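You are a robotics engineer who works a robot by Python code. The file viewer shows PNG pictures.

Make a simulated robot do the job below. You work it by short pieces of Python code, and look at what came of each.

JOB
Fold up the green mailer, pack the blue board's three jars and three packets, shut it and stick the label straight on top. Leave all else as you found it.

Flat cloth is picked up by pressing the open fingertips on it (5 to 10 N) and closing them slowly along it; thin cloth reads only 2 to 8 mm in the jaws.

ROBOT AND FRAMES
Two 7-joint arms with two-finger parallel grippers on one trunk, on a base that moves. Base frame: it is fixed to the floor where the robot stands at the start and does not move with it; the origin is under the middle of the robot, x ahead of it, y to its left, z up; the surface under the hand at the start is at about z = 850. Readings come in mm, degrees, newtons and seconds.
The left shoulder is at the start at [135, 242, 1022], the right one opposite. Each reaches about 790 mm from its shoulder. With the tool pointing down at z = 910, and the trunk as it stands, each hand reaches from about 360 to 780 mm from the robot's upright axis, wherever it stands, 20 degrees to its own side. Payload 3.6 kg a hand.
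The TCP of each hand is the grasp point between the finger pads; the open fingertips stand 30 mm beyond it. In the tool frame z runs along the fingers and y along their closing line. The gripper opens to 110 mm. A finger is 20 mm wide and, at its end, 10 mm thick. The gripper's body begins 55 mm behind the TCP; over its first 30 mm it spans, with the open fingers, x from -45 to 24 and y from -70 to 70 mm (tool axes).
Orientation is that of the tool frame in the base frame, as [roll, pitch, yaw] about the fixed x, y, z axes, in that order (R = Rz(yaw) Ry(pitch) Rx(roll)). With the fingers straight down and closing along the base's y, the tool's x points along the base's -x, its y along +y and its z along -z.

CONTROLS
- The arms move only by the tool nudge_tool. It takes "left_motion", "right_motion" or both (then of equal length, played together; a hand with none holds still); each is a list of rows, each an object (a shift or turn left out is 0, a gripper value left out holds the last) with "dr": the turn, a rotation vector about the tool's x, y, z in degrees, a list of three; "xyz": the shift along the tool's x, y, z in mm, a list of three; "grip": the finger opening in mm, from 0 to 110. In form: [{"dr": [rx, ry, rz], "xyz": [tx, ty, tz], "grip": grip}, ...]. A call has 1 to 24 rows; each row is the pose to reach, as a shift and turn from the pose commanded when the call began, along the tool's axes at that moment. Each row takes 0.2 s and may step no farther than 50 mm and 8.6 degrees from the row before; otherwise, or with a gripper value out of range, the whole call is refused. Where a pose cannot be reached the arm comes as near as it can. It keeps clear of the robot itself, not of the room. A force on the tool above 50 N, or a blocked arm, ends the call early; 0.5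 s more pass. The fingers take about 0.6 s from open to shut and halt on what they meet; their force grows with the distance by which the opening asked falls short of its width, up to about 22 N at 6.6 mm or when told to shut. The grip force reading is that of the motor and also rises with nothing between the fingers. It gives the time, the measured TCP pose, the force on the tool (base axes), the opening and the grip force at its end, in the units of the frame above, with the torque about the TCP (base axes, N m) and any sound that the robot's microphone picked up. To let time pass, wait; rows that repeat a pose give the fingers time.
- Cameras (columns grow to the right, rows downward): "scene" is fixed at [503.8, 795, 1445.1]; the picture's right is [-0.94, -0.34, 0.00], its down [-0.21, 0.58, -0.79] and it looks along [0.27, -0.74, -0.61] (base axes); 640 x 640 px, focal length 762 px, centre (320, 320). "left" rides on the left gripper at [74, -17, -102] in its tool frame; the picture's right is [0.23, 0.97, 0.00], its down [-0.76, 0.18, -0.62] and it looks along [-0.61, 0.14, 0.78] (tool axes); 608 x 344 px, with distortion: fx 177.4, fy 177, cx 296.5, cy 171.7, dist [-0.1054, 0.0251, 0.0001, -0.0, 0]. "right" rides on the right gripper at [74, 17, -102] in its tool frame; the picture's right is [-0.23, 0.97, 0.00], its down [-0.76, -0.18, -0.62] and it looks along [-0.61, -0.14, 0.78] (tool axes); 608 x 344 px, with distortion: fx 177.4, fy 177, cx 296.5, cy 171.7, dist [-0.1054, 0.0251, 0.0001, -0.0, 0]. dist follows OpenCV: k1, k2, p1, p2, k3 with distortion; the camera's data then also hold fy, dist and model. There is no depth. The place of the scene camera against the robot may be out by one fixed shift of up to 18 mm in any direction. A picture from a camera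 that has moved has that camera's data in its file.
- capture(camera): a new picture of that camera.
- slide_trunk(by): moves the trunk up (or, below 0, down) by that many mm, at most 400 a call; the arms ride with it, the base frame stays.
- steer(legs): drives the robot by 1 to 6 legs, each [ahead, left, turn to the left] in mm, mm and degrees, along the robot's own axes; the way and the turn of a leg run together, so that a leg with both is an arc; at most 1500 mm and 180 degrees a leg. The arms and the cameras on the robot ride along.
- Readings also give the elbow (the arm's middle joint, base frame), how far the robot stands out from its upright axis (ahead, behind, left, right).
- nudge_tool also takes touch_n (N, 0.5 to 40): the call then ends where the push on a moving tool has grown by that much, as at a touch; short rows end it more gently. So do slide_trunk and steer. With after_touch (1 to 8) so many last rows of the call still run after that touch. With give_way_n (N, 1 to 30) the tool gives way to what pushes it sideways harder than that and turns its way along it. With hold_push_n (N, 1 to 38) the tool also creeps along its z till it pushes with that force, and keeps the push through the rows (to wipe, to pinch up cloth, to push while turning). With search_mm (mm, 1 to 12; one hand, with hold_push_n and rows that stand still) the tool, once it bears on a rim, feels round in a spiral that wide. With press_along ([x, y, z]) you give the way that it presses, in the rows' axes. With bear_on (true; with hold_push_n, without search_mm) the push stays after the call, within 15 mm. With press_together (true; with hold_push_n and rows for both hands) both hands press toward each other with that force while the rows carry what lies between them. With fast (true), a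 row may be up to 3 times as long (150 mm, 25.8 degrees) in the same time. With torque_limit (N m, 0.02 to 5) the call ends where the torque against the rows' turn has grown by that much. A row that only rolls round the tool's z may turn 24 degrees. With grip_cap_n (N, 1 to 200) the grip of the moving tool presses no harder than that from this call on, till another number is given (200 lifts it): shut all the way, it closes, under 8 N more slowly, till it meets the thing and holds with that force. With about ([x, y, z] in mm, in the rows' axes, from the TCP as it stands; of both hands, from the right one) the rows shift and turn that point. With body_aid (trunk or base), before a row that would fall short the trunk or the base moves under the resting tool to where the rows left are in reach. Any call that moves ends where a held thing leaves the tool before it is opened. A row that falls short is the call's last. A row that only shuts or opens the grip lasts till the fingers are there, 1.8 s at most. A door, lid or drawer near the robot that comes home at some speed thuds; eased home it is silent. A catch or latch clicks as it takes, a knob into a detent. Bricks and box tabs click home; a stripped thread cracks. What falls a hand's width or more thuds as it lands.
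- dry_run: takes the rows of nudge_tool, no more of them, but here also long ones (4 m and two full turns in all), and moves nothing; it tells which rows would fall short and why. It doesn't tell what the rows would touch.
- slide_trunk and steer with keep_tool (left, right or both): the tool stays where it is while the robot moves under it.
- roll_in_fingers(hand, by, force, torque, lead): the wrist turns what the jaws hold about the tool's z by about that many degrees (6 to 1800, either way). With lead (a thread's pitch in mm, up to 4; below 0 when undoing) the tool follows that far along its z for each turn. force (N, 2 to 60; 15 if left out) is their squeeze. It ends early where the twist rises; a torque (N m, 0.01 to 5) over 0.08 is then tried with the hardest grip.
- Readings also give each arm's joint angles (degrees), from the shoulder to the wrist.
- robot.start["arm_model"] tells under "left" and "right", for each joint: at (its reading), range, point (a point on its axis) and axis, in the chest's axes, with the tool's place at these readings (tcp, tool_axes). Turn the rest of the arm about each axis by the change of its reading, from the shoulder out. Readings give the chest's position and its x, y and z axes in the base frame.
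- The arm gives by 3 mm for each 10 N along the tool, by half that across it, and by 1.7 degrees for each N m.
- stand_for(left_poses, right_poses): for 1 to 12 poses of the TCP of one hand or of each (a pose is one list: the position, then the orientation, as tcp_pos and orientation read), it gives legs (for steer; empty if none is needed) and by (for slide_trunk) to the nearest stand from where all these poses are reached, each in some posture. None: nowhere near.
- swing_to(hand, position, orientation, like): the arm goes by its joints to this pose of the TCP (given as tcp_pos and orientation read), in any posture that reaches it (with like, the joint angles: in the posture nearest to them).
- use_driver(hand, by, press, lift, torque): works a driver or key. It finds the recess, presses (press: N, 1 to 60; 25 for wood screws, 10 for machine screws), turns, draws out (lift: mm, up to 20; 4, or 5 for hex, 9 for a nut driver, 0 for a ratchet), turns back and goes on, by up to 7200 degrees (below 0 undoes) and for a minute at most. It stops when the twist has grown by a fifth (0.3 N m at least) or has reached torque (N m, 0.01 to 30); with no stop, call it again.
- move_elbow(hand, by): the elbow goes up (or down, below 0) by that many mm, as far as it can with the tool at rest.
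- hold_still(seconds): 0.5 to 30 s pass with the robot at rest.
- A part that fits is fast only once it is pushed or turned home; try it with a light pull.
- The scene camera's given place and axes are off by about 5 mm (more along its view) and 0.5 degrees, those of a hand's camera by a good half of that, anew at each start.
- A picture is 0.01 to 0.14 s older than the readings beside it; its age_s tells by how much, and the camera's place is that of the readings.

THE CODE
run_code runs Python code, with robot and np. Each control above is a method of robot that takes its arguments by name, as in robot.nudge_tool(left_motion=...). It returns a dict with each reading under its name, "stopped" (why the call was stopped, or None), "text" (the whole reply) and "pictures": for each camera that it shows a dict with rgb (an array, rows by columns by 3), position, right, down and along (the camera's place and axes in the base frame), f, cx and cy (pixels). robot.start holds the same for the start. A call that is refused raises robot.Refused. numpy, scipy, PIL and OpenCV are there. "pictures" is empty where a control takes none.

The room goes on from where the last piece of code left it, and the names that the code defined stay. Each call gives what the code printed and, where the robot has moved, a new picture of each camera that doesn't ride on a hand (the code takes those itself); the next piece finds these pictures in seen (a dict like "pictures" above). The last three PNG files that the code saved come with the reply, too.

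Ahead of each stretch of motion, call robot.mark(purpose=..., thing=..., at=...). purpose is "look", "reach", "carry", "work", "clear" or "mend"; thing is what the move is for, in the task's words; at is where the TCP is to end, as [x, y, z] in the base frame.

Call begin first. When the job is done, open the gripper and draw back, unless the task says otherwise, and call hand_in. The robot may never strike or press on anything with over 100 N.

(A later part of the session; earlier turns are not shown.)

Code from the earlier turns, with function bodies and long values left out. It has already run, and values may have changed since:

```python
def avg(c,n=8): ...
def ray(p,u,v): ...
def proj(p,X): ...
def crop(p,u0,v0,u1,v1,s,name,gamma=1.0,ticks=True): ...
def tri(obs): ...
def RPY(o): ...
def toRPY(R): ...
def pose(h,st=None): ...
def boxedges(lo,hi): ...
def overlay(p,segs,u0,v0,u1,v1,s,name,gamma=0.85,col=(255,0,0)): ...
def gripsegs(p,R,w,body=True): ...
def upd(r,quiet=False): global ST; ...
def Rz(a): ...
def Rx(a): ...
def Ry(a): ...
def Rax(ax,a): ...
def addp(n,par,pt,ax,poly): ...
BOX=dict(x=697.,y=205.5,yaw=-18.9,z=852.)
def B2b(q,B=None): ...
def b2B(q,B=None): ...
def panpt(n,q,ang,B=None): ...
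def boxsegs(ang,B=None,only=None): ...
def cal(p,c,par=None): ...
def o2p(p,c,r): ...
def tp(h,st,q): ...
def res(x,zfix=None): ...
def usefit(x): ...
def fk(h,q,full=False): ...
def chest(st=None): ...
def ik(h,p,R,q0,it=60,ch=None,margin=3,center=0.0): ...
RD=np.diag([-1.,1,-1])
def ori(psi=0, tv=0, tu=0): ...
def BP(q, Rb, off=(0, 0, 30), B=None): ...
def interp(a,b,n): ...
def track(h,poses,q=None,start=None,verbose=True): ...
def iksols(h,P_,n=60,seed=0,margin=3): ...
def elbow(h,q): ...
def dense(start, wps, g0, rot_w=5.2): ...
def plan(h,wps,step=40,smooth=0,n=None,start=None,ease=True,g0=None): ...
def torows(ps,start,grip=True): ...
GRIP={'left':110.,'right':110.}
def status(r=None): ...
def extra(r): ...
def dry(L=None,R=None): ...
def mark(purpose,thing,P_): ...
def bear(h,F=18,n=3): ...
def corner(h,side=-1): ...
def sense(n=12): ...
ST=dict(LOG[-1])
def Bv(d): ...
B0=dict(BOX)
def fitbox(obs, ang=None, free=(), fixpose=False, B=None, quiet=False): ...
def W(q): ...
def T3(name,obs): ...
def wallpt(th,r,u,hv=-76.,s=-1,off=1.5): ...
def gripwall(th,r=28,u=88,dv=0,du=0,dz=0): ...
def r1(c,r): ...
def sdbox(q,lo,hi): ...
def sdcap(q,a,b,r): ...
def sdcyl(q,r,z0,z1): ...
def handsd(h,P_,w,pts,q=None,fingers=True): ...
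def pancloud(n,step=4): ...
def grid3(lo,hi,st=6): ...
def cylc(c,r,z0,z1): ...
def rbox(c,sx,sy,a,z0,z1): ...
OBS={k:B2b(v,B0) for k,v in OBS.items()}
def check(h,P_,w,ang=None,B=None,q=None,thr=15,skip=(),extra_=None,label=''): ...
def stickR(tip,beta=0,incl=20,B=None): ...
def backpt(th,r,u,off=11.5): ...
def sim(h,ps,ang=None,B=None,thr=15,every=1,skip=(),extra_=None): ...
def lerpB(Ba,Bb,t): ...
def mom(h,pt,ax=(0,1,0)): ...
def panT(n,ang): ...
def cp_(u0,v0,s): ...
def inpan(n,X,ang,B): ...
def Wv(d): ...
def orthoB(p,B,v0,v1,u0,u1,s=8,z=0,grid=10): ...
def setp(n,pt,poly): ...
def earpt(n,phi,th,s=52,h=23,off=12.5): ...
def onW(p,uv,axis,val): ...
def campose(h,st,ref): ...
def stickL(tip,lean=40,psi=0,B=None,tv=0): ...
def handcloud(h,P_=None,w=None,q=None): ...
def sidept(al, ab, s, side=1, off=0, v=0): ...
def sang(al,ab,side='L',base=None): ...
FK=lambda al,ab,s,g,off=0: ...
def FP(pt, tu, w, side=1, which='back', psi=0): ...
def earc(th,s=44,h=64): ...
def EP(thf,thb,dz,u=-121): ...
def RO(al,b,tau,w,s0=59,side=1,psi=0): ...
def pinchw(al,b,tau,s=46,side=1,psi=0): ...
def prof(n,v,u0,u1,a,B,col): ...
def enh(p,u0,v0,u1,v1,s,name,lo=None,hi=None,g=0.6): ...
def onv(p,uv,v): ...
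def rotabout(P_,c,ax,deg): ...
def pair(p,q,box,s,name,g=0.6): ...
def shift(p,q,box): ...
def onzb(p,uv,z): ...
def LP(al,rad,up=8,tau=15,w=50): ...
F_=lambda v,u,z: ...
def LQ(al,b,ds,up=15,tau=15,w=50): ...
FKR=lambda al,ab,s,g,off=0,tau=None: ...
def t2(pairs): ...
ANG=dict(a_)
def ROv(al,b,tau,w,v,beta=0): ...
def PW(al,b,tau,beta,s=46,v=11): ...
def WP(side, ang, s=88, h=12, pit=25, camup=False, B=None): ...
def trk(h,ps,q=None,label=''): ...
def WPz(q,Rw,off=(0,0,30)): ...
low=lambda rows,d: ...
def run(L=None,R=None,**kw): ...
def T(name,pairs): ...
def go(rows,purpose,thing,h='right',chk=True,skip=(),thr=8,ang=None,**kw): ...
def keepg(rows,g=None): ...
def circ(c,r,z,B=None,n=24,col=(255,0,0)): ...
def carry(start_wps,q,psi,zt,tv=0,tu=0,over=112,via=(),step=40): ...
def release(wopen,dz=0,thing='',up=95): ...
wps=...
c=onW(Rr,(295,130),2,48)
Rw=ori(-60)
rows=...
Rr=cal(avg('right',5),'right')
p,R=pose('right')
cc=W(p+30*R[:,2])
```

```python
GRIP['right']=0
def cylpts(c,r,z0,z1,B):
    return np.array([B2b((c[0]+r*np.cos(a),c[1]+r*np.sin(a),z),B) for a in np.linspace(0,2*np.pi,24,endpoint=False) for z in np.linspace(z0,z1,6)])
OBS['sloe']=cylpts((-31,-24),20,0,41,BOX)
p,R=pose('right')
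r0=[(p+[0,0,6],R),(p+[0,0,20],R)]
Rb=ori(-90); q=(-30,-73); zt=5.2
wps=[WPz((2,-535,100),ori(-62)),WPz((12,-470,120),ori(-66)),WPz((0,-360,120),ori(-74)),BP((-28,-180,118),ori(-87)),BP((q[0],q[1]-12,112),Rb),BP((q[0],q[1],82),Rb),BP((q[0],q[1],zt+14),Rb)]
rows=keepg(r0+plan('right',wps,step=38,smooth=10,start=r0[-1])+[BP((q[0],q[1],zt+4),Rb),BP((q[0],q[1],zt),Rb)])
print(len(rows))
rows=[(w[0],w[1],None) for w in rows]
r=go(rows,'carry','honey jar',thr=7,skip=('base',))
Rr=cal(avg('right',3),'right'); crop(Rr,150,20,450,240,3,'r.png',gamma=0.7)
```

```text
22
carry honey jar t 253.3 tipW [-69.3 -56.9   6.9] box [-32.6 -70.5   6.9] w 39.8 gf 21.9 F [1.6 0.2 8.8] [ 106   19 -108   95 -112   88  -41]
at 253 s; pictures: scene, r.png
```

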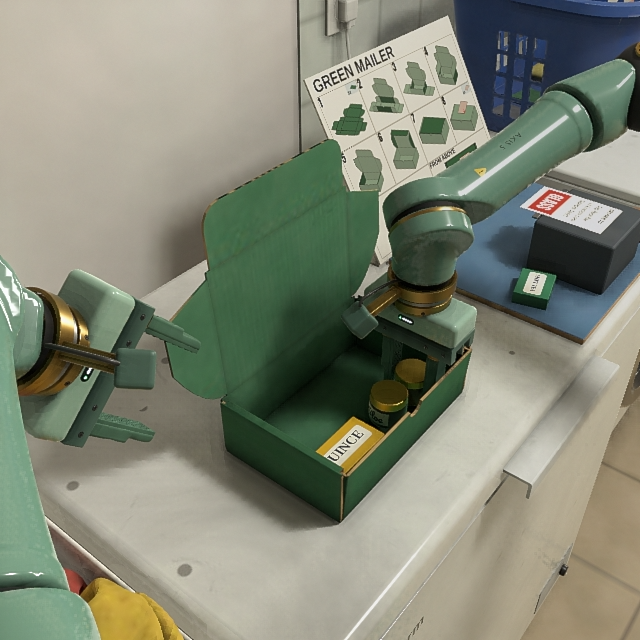

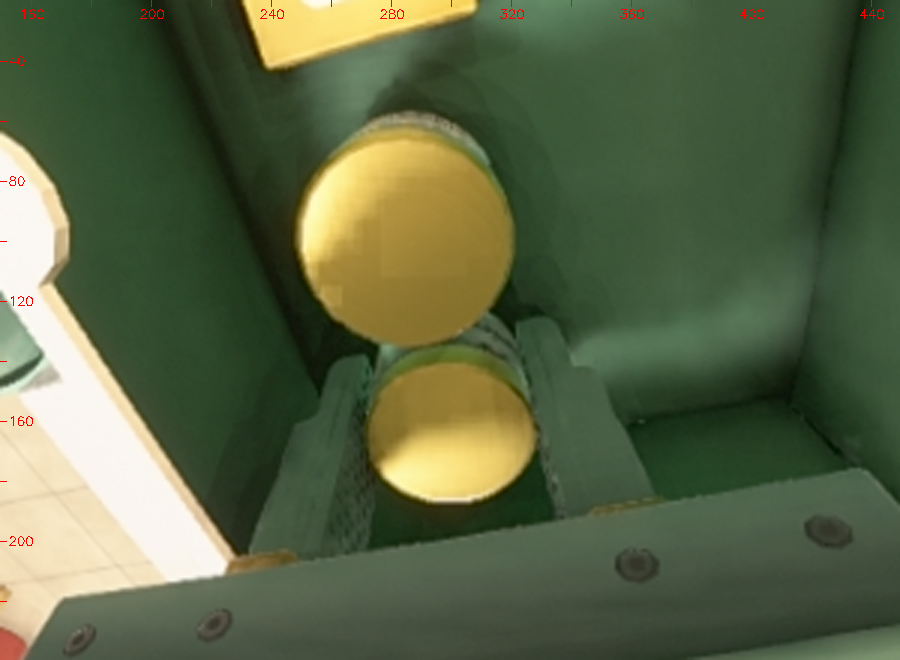

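```python
def olean(psi,lean): return Rz(psi)@Ry(-lean)@RD
print(np.round(olean(0,20)-ori(0,-20,0),6).any())
Rw=olean(-32,20)
print(Rw[:,2])
r=release(47,0,'honey jar')
OBS['honey']=cylpts((-32.5,-71),20,0,41,BOX)
p,R=pose('right')
cj=np.array([76,-560,16.]); ax=-Rw[:,2]
wps=[(p+[0,0,25],R,47),(p+[0,0,104],R,47),BP((-20,-190,122),olean(-75,4))+(50,),WPz((25,-420,122),olean(-45,15))+(58,),WPz(cj+ax*95+[0,6,0],Rw)+(58,),WPz(cj+ax*56,Rw)+(58,)]
rows=plan('right',wps,step=44,smooth=9)
rows=[(w[0],w[1],47 if i<4 else 58) for i,w in enumerate(rows)]
print(robot.dry_run(right_motion=torows([w for w in rows[3::2]]+[WPz(cj,Rw)],pose('right')))['text'][:500])
check('right',WPz(cj,Rw),56,thr=20)
```

```text
False
[ 0.29 -0.18 -0.94]
released 47.0 [0.4, 0.5, -0.1]
every row is in reach
 cherry/fing:6 board/fing:7 label/cam:13 card/fing:16 table/fing:16 disp/cam:19
at 255 s; pictures: scene
```

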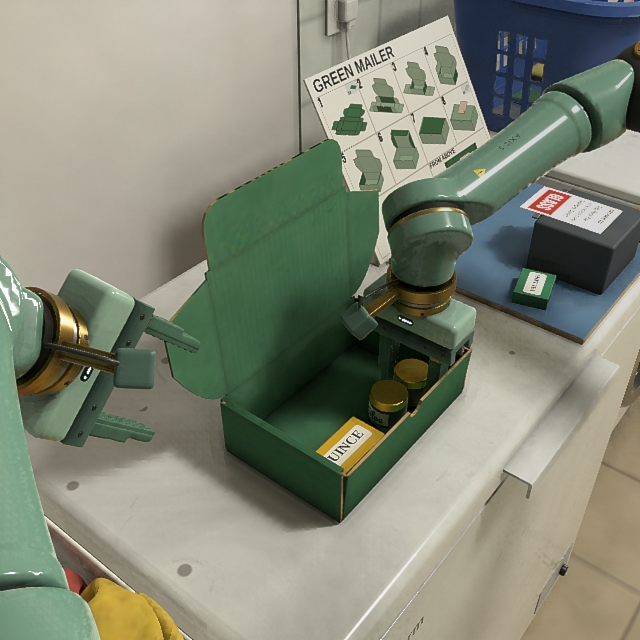

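```python
for psi,ln in((-32,14),(-32,16),(-32,18),(-26,16),(-26,18),(-38,17)):
    Rw=olean(psi,ln); f=np.array([np.cos(np.radians(psi)),np.sin(np.radians(psi)),0])
    cj=np.array([76,-560,15.])+f*14*np.tan(np.radians(ln)); ax=-Rw[:,2]
    t=robot.dry_run(right_motion=torows([WPz((-30,-200,122),olean(-75,4)),WPz((25,-420,122),olean(-45,15)),WPz(cj+ax*95,Rw),WPz(cj+ax*50,Rw),WPz(cj,Rw)],pose('right')))['text'][:200]
    q=np.array(ST['right_joint angles'])
    cur=pose('right')
    for w in [WPz((-30,-200,122),olean(-75,4)),WPz((25,-420,122),olean(-45,15)),WPz(cj+ax*95,Rw),WPz(cj,Rw)]:
        for x_ in interp(cur,w,10): q,e=ik('right',*x_,q,center=0.1)
        cur=w
    check('right',WPz(cj,Rw),56,thr=25,skip=('board','table','cherry'),label=f'{psi} {ln} {t} {np.round(q)}')
```

```text
-32 14 right hand would fall short: row 3, 4, 5 (row 3: joint 7 at its end (1 is at the shoulder); short by 4.0 mm and 0.0 degrees; another posture of the arm reaches the last pose; with body_aid the robot l [ 110.   48. -128.   47.  -90.   67. -169.] card/fing:13
-32 16 right hand would fall short: row 5 (row 5: joint 7 at its end (1 is at the shoulder); short by 18.0 mm and 0.0 degrees; another posture of the arm reaches the last pose; with body_aid the robot looks  [ 110.   49. -128.   47.  -90.   66. -169.] card/fing:13 label/cam:24
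-32 18 every row is in reach [ 110.   49. -128.   47.  -90.   65. -169.] card/fing:12 label/cam:18
-26 16 right hand would fall short: row 3, 4, 5 (row 3: joint 7 at its end (1 is at the shoulder); short by 10.0 mm and 1.0 degrees; another posture of the arm reaches the last pose; with body_aid the robot  [ 110.   52. -124.   52.  -97.   65. -169.] card/fing:14
-26 18 right hand would fall short: row 4, 5 (row 4: joint 7 at its end (1 is at the shoulder); short by 21.0 mm and 0.0 degrees; another posture of the arm reaches the last pose; with body_aid the robot loo [ 112.   51. -131.   53.  -90.   60. -169.] card/fing:14 label/cam:21 disp/cam:24
-38 17 every row is in reach [ 102.   50. -109.   45. -107.   74. -166.] card/fing:10 label/cam:22
at 255 s; pictures: scene
```

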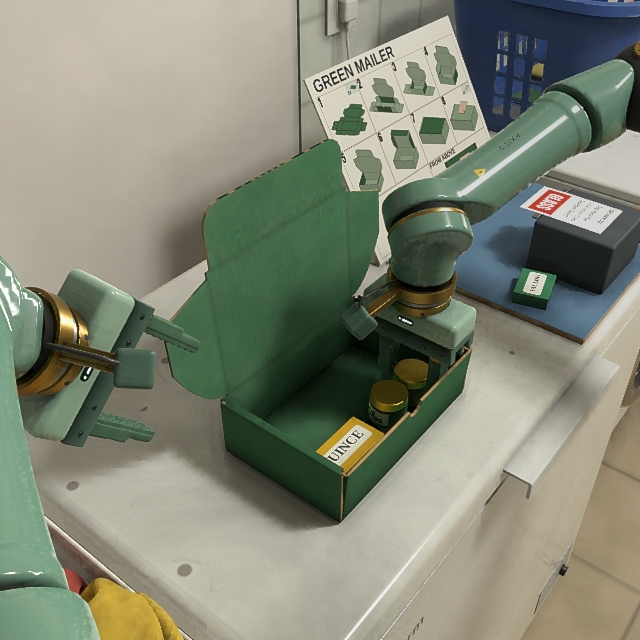

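```python
psi,ln=-39,18
Rw=olean(psi,ln); f=np.array([np.cos(np.radians(psi)),np.sin(np.radians(psi)),0])
cj=np.array([75,-560,15.])+f*4; ax=-Rw[:,2]
p,R=pose('right')
wps=[(p+[0,0,25],R,47),(p+[0,0,104],R,47),BP((-20,-190,122),olean(-78,4))+(50,),WPz((22,-420,124),olean(-52,14))+(56,),WPz(cj+ax*100,Rw)+(56,),WPz(cj+ax*56,Rw)+(56,)]
rows=plan('right',wps,step=44,smooth=9)
rows=[(w[0],w[1],47 if i<4 else 56) for i,w in enumerate(rows)]
r=go(rows,'reach','cherry jar',thr=7,skip=('base',))
Rr=cal(avg('right',5),'right')
overlay(Rr,circ((75,-560),20,47)+circ((75,-560),20,7,col=(0,255,255)),200,50,400,220,5,'r.png')
```

```text
near: [(0, 'honey', 'fing', 3)]
reach cherry jar t 258.3 tipW [  64.4 -552.8   62.6] box [  97.6 -567.3   62.6] w 56.0 gf 0.0 F [ 0.   0.5 -0.2] [ 115   54 -122   57 -105   76 -159]
at 258 s; pictures: scene, r.png
```

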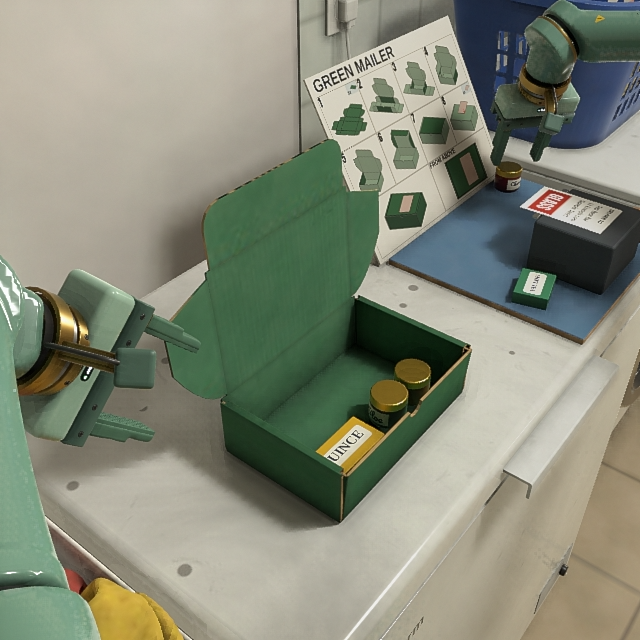

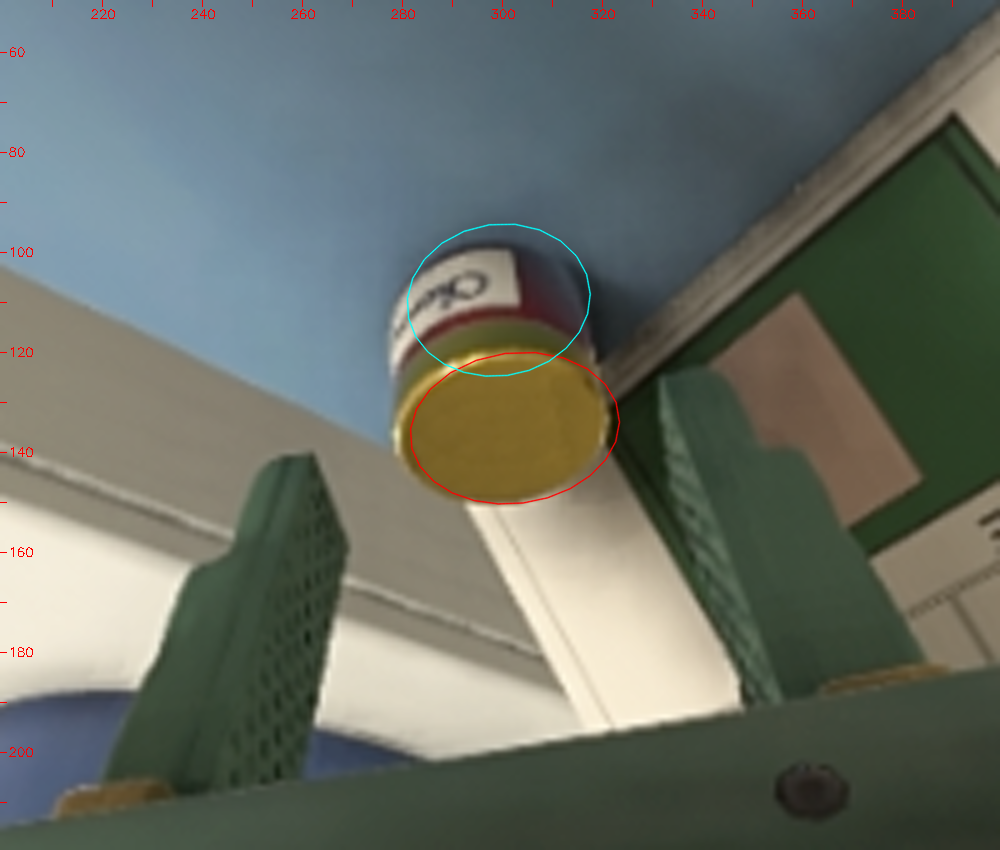

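```python
c=onW(Rr,(299.8,135.2),2,47.5); print(c)
OBS.pop('cherry',None)
cj=np.array([c[0],c[1],15.5])+f*4
rows=[WPz(cj+ax*36,Rw)+(56,),WPz(cj+ax*16,Rw)+(53,),WPz(cj+ax*4,Rw)+(53,),WPz(cj,Rw)+(53,),WPz(cj,Rw)+(0,)]
r=go(rows,'reach','cherry jar',thr=8)
Rr=cal(avg('right',5),'right'); p,R=pose('right'); cc=W(p+30*R[:,2])
overlay(Rr,circ(c[:2],20,47.5),200,70,400,240,5,'r.png')
```

```text
[  71. -560.   48.]
reach cherry jar t 260.3 tipW [  74.9 -563.9   16.3] box [ 108.1 -578.5   16.3] w 40.1 gf 22.0 F [-0.3  0.   1.2] [ 106   51 -119   49 -101   70 -161]
at 260 s; pictures: scene, r.png
```

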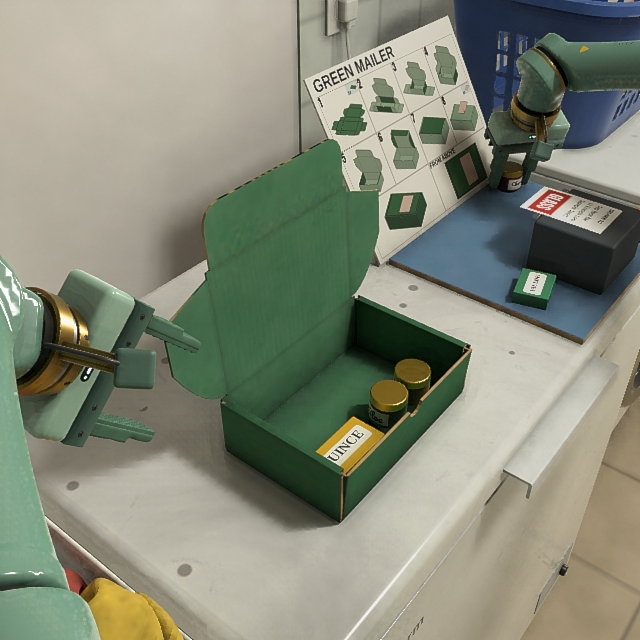

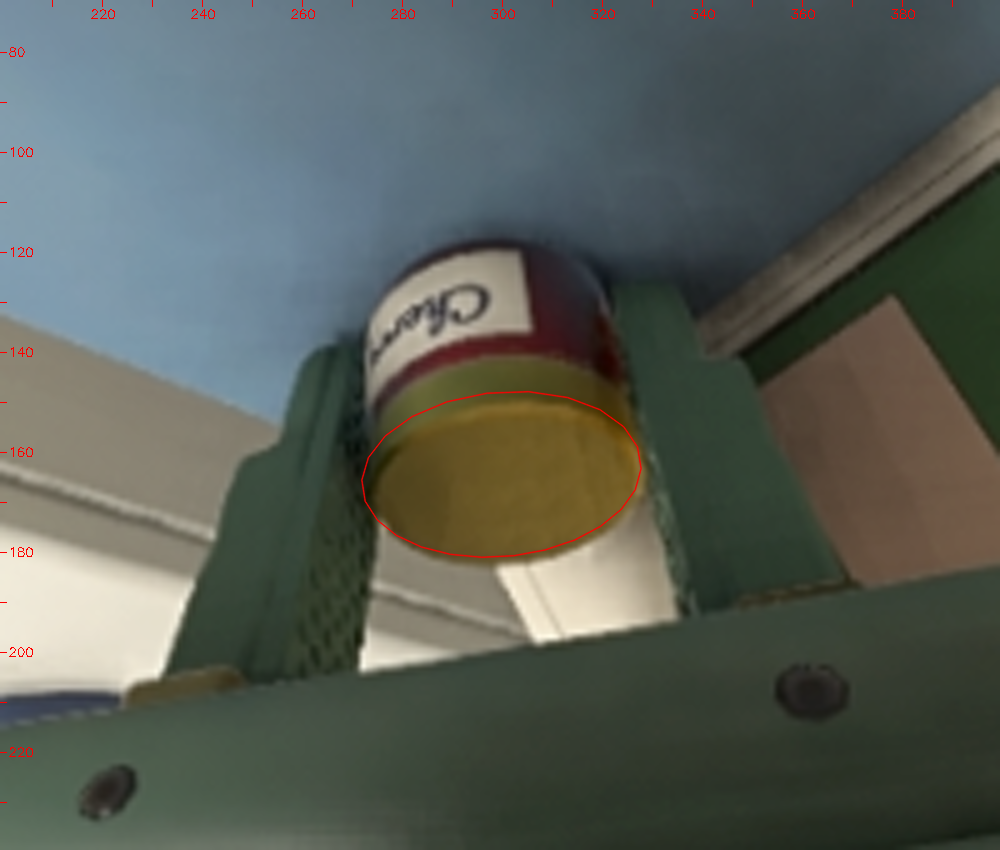

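```python
GRIP['right']=0
p,R=pose('right')
r0=[(p+[0,0,6],R),(p+Wv([-2,1,20]),R)]
Rb=olean(0,18); q=(40,-67); zt=16.3-7.6
wps=[WPz((55,-535,100),olean(-40,18)),WPz((35,-450,122),olean(-38,18)),WPz((5,-330,122),olean(-25,18)),BP((5,-170,118),olean(-6,18)),BP((q[0]-16,q[1]-8,108),Rb),BP((q[0]-4,q[1],80),Rb),BP((q[0],q[1],zt+14),Rb)]
rows=keepg(r0+plan('right',wps,step=39,smooth=10,start=r0[-1])+[BP((q[0],q[1],zt+4),Rb),BP((q[0],q[1],zt),Rb)])
print(len(rows))
check('right',rows[-1],47,ang=ANG,thr=25,skip=('table','board'))
r=go(rows,'carry','cherry jar',thr=9,skip=('base',))
Rr=cal(avg('right',3),'right'); crop(Rr,150,20,450,240,3,'r.png',gamma=0.7)
```

```text
22
 stripR/fing:4 bearR/fing:5 inR/fing:5 base/fing:6 inR/brack:6 stripR/brack:7 outR/brack:8 outR/fing:9 bearR/brack:16 inR/body:16 outR/body:16 stripR/body:18 fearR/fing:21 fearR/brack:22 back/fing:24
near: [(18, 'bearR', 'fing', 9), (18, 'stripR', 'fing', 7), (18, 'inR', 'fing', 8), (19, 'bearR', 'fing', 9), (19, 'stripR', 'fing', 7), (19, 'inR', 'fing', 8), (20, 'bearR', 'fing', 9), (20, 'stripR', 'fing', 7), (20, 'inR', 'fing', 8), (21, 'bearR', 'fing', 9), (21, 'stripR', 'brack', 8), (21, 'stripR', 'fing', 7), (21, 'inR', 'brack', 8), (21, 'inR', 'fing', 8)]
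carry cherry jar t 264.9 tipW [  5.  -53.9   9.3] box [ 41.7 -68.    9.3] w 40.1 gf 22.5 F [ 1.5 -0.9  2.5] [ 111   16 -116   93 -121   74 -118]
at 265 s; pictures: scene, r.png
```

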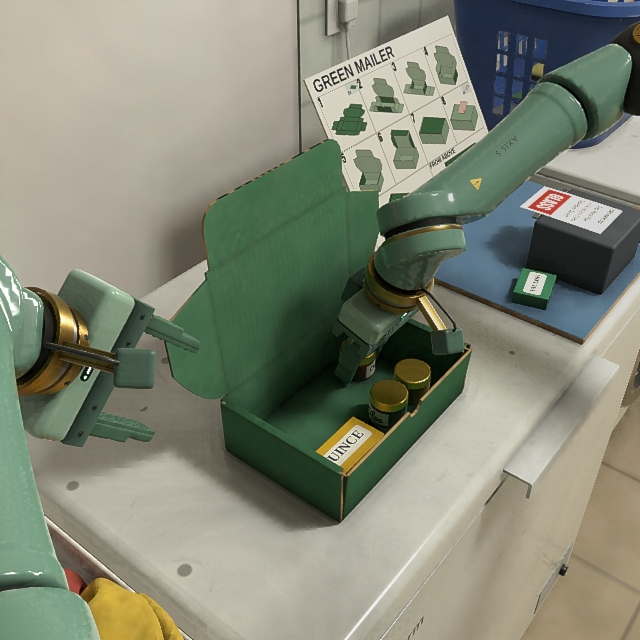

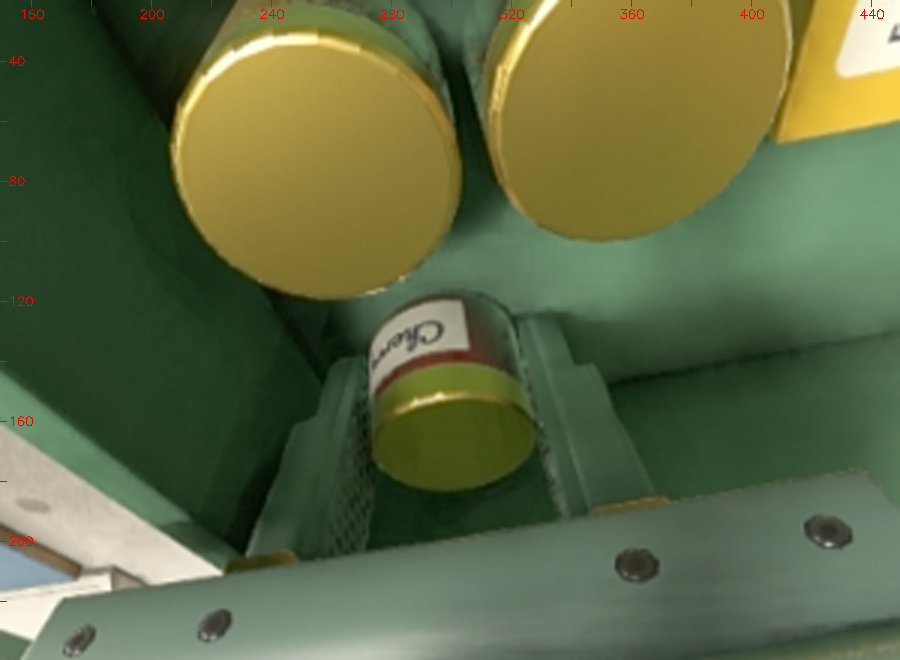

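```python
r=release(46,0,'cherry jar')
OBS['cherry']=cylpts((38,-68),20,0,41,BOX)
p,R=pose('right')
Rw=olean(-58.8,6); cw=np.array([-125.5,-549.9,14.]); ax=-Rw[:,2]
wps=[(p-25*R[:,2],R,46),(p-108*R[:,2],R,46),BP((-15,-190,125),olean(-12,14))+(60,),WPz((-95,-400,135),olean(-45,8))+(66,),WPz(cw+ax*112+[0,2,0],Rw)+(66,),WPz(cw+ax*48,Rw)+(66,)]
rows=plan('right',wps,step=44,smooth=9)
rows=[(w[0],w[1],46 if i<4 else 66) for i,w in enumerate(rows)]
r=go(rows,'reach','walnut packet',thr=9,skip=('base','cherry'))
Rr=cal(avg('right',5),'right')
def rect(c,psi,a,b,z,B=None,col=(255,0,0)):
    B=B or B0; s,c_=np.sin(np.radians(psi)),np.cos(np.radians(psi)); fx=np.array([c_,s]); fy=np.array([-s,c_])
    P=[B2b((*(np.array(c[:2])+fx*i*b/2+fy*j*a/2),z),B) for i,j in((1,1),(1,-1),(-1,-1),(-1,1))]
    return [(P[i],P[(i+1)%4],col) for i in range(4)]
overlay(Rr,rect(cw,-58.8,48.4,67.5,33),200,40,400,210,5,'r.png')
```

```text
released 46.2 [-0.6, -0.2, -0.4]
near: [(0, 'bearR', 'fing', 6), (0, 'stripR', 'fing', 4), (0, 'inR', 'fing', 6)]
reach walnut packet t 270.1 tipW [-126.6 -545.    60.8] box [ -93.4 -558.2   60.8] w 66.2 gf 0.1 F [ 1.   0.7 -1. ] [ 135   86 -127   98 -126  102 -142]
at 270 s; pictures: scene, r.png
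```

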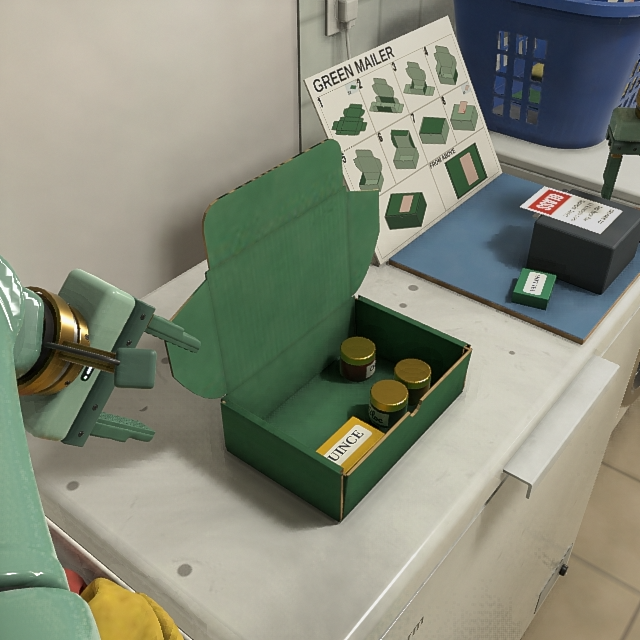

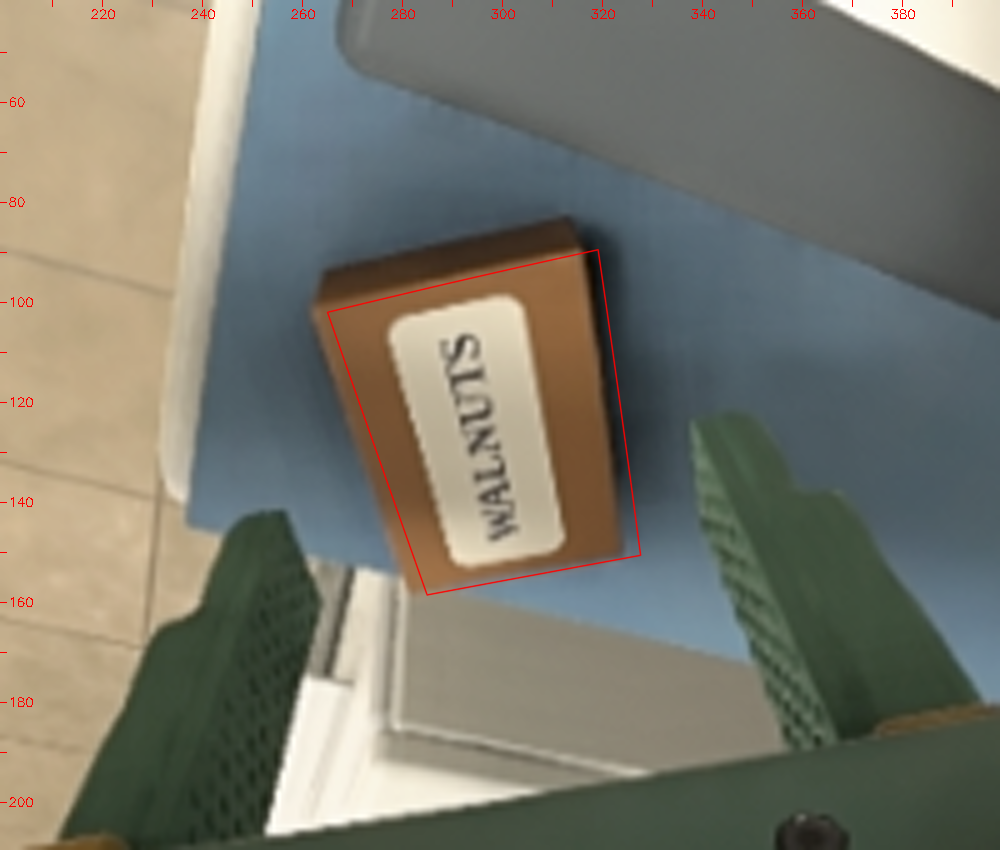

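```python
def onWf(p,uv,z):
    o,d=ray(p,*uv); ob=b2B(o,B0); db=Rz(-B0['yaw'])@d; return ob+db*(z-ob[2])/db[2]
def pk(p,uvs,z):
    P=np.array([onWf(p,uv,z) for uv in uvs]); c=P.mean(0); d=(P[2]+P[3]-P[0]-P[1])/2; e=(P[1]+P[2]-P[0]-P[3])/2
    print('c',c.round(1),'len',np.linalg.norm(d).round(1),'wid',np.linalg.norm(e).round(1),'psi',np.degrees(np.arctan2(d[1],d[0])).round(1),(np.degrees(np.arctan2(e[1],e[0]))-90).round(1)); return c
c=pk(Rr,[(261.8,101.6),(315.6,89.6),(324,150.4),(281.6,158.2)],33)
OBS.pop('wal',None)
Rw=olean(-59,6); ax=-Rw[:,2]; f=np.array([np.cos(np.radians(-59)),np.sin(np.radians(-59)),0])
cw=np.array([c[0],c[1],13.5])+f*1
rows=[WPz(cw+ax*28,Rw)+(66,),WPz(cw+ax*10,Rw)+(61,),WPz(cw+ax*2,Rw)+(61,),WPz(cw,Rw)+(61,),WPz(cw,Rw)+(42,)]
r=go(rows,'reach','walnut packet',thr=8)
Rr=cal(avg('right',3),'right'); crop(Rr,150,20,450,240,3,'r.png',gamma=0.8)
```

```text
c [-128.8 -550.7   33. ] len 67.0 wid 48.1 psi -59.6 -59.2
reach walnut packet t 271.9 tipW [-129.4 -552.3   13.8] box [ -96.2 -565.4   13.8] w 48.4 gf 21.6 F [-0.4  1.   0.7] [ 128   86 -129   97 -123   91 -136]
at 272 s; pictures: scene, r.png
```

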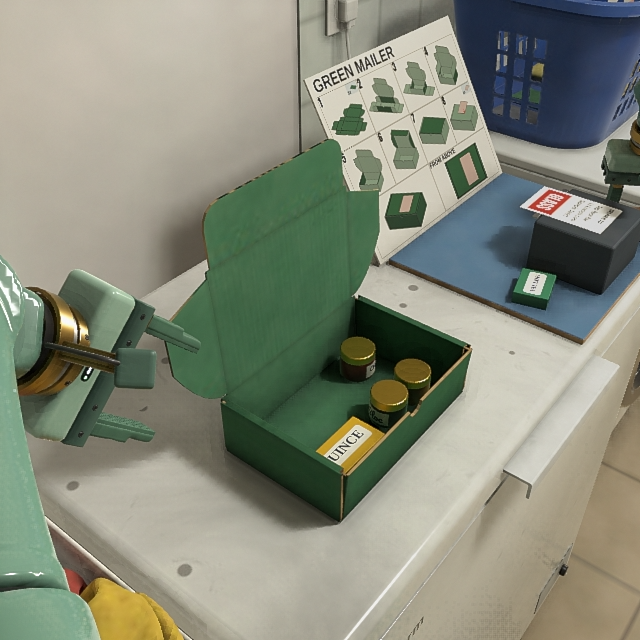

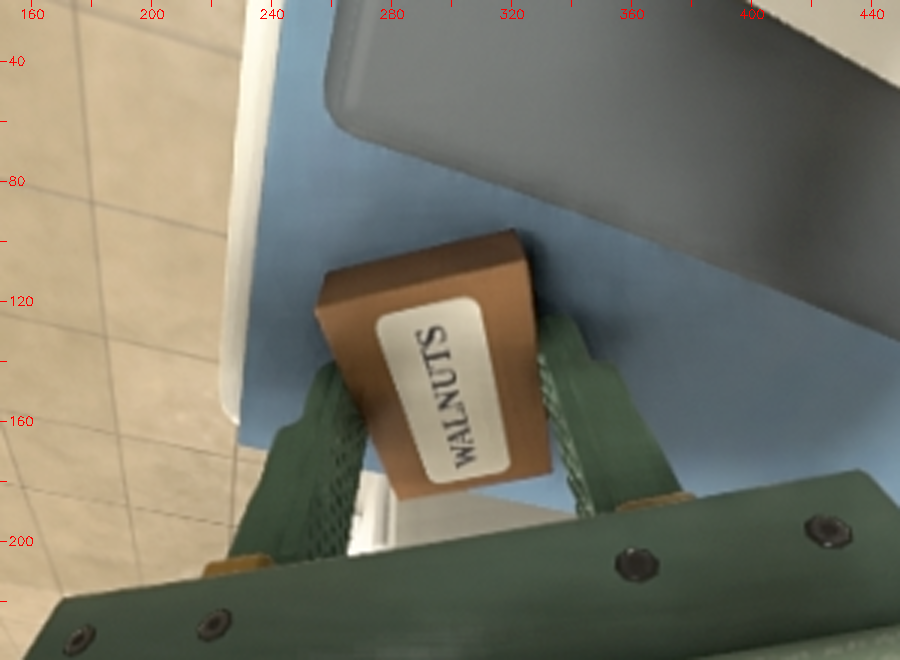

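```python
p,R=pose('right')
r0=[(p+[0,0,7],R),(p+[0,0,26],R)]
Rb=olean(0,6); q=(31,-2); zt=13.8-7.6
wps=[WPz((-129,-550,112),olean(-58,6)),WPz((-112,-480,130),olean(-50,6)),WPz((-75,-320,126),olean(-28,6)),BP((-5,-130,118),olean(-6,6)),BP((q[0]-12,q[1]-10,108),Rb),BP((q[0]-2,q[1],78),Rb),BP((q[0],q[1],zt+14),Rb)]
rows=keepg(r0+plan('right',wps,step=42,smooth=9,start=r0[-1])+[BP((q[0],q[1],zt+4),Rb),BP((q[0],q[1],zt),Rb)])
print(len(rows))
check('right',rows[-1],55,ang=ANG,thr=25,skip=('table','board'),q=ik('right',*rows[-1][:2],np.array([111,16,-116,93,-121,74,-118.]))[0])
r=go(rows,'carry','walnut packet',thr=9,skip=('base',))
Rr=cal(avg('right',3),'right'); crop(Rr,150,20,450,240,3,'r.png',gamma=0.7)
```

```text
23
 cherry/fing:3 base/fing:5 lid/bump:18
near: [(20, 'cherry', 'fing', 8), (21, 'cherry', 'fing', 7), (22, 'cherry', 'fing', 7)]
carry walnut packet t 276.8 tipW [-5.9 11.3  8.5] box [31.2 -2.8  8.5] w 48.4 gf 20.8 F [-0.5 -0.1 -0.5] [ 103    4 -105   73 -114   88 -136]
at 277 s; pictures: scene, r.png
```

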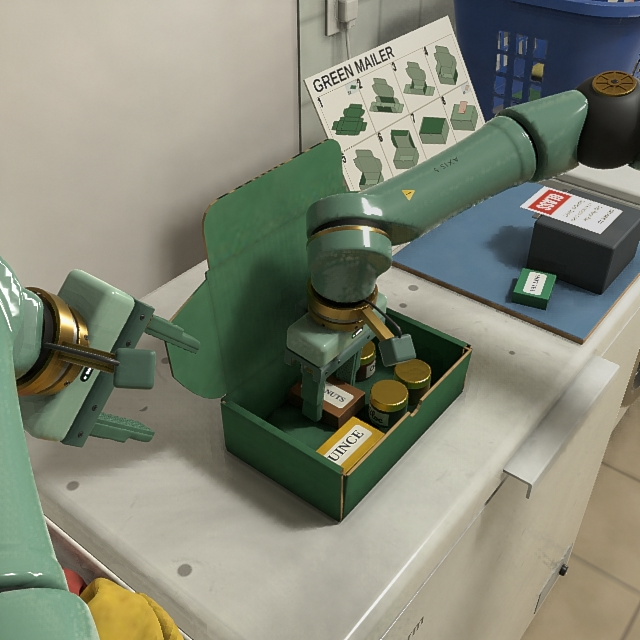

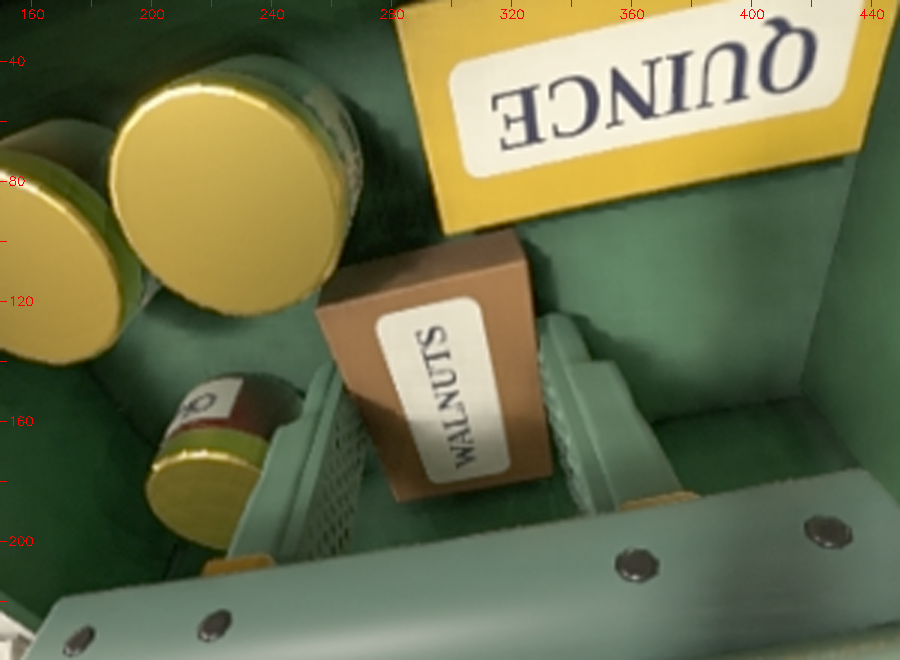

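```python
p,R=pose('right')
rows=[(p+[0,0,-2],R,None),(p+[0,0,-2],R,None),(p+[0,0,-2],R,54)]
mark('carry','walnut packet',rows[-1]); r=run(R=rows[1:],quiet=True); print(r['right_contact_force'],r['right_width'])
def boxpts(c,psi,a,b,z0,z1,B):
    s,c_=np.sin(np.radians(psi)),np.cos(np.radians(psi)); fx=np.array([c_,s]); fy=np.array([-s,c_])
    return np.array([B2b((*(np.array(c[:2])+fx*i*b/2+fy*j*a/2),z),B) for i in np.linspace(-1,1,10) for j in np.linspace(-1,1,8) for z in np.linspace(z0,z1,4)])
OBS['wal']=boxpts((30,-3),0,48.4,67.5,0,26,BOX); OBS['quince']=boxpts((-29,53),90,46,66,0,24,BOX)
p,R=pose('right')
Rw=olean(-75,6); cm=np.array([-93.5,-315,13.]); ax=-Rw[:,2]
wps=[(p-25*R[:,2],R,54),(p-104*R[:,2],R,54),BP((-25,-140,115),olean(-30,6))+(62,),WPz(cm+ax*100+[3,25,0],olean(-70,6))+(62,),WPz(cm+ax*42,Rw)+(62,)]
rows=plan('right',wps,step=44,smooth=9)
rows=[(w[0],w[1],54 if i<4 else 62) for i,w in enumerate(rows)]
check('right',WPz(cm,Rw),58,thr=25,skip=('table','board','mint'))
r=go(rows,'reach','mint packet',thr=9,skip=('base','cherry','wal'))
Rr=cal(avg('right',5),'right')
overlay(Rr,rect(cm,-75,44.3,60,27.4),200,40,400,210,5,'r.png')
```

```text
[0.1, -0.1, 0.4] 54.8
 
reach mint packet t 280.7 tipW [ -93.5 -311.3   52.1] box [ -58.6 -324.7   52.1] w 62.5 gf 0.0 F [-0.5  0.3  0.3] [ 113   60 -108  114 -124  102  -83]
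at 281 s; pictures: scene, r.png
```

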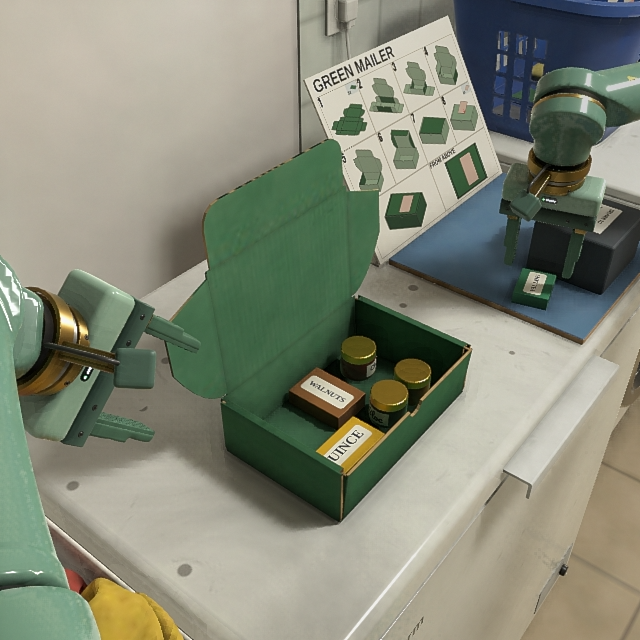

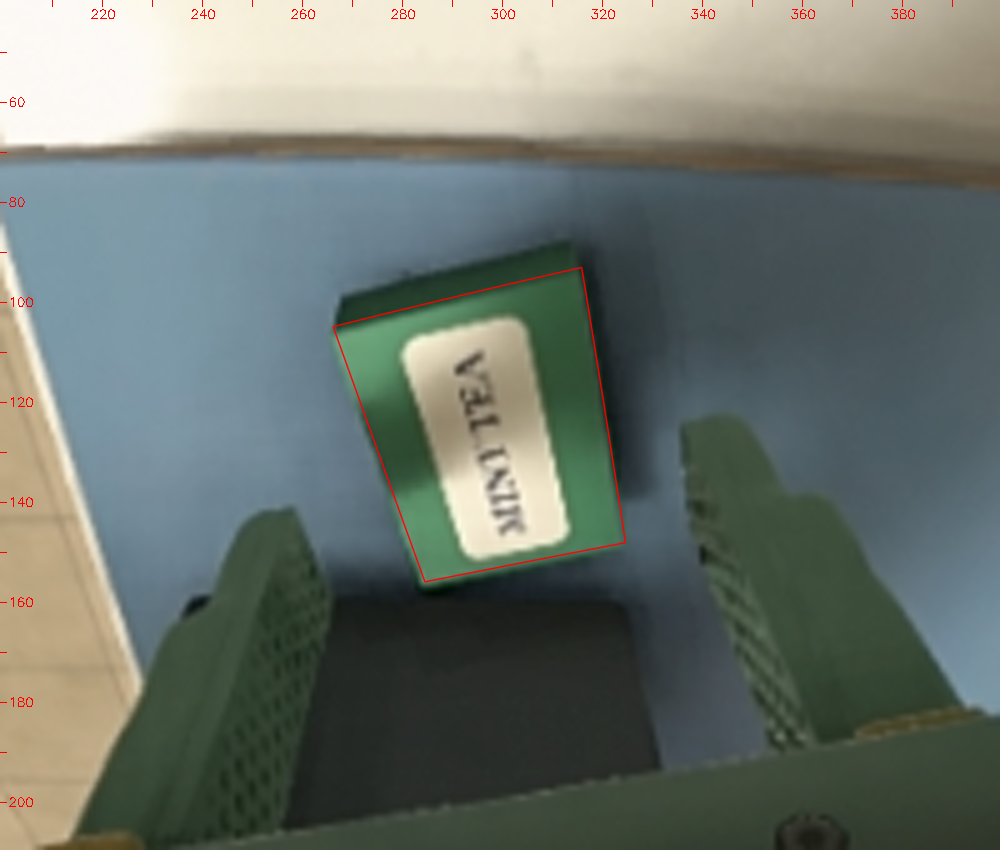

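```python
OBS.pop('mint',None)
cm=np.array([-93.5,-315.8,12.5])
rows=[WPz(cm+ax*20,Rw)+(60,),WPz(cm+ax*4,Rw)+(57,),WPz(cm,Rw)+(57,),WPz(cm,Rw)+(38,)]
r=go(rows,'reach','mint packet',thr=8)
if r and 42<r['right_width']<47:
    p,R=pose('right'); zg=W(p+30*R[:,2])[2]
    r0=[(p+[0,0,8],R),(p+Wv([0,3,30]),R)]
    Rb=olean(0,6); q=(34,61); zt=zg-7.8
    wps=[WPz((-90,-285,100),olean(-68,6)),BP((-35,-170,116),olean(-42,6)),BP((5,-10,112),olean(-8,6)),BP((q[0]-12,q[1]-8,104),Rb),BP((q[0]-2,q[1],76),Rb),BP((q[0],q[1],zt+14),Rb)]
    rows=keepg(r0+plan('right',wps,step=42,smooth=9,start=r0[-1])+[BP((q[0],q[1],zt+4),Rb),BP((q[0],q[1],zt),Rb)])
    print(len(rows))
    check('right',rows[-1],50,ang=ANG,thr=25,skip=('table','board'))
    r=go(rows,'carry','mint packet',thr=9,skip=('base',))
Rr=cal(avg('right',3),'right'); crop(Rr,150,20,450,240,3,'r.png',gamma=0.7)
```

```text
reach mint packet t 282.5 tipW [ -93.5 -314.5   13.6] box [ -58.7 -327.9   13.6] w 43.3 gf 18.8 F [-0.2 -0.6  0.8] [ 107   60 -109  113 -126   96  -80]
18
 wal/fing:4 base/fing:5 stripL/fing:8 inL/fing:9 bearL/fing:10 inL/brack:11 stripL/brack:11 outL/brack:13 outL/fing:13 bearL/brack:14 lid/bump:15 wingL/bump:21 inL/body:22 outL/body:22 stripL/body:24
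near: [(15, 'wal', 'fing', 9), (16, 'wal', 'fing', 8), (17, 'wal', 'fing', 5)]
carry mint packet t 286.4 tipW [-3.8 73.3  6.1] box [33.7 59.3  6.1] w 43.3 gf 18.7 F [1.2 0.2 1.5] [ 102   -8 -105   60 -114   90 -139]
at 286 s; pictures: scene, r.png
```

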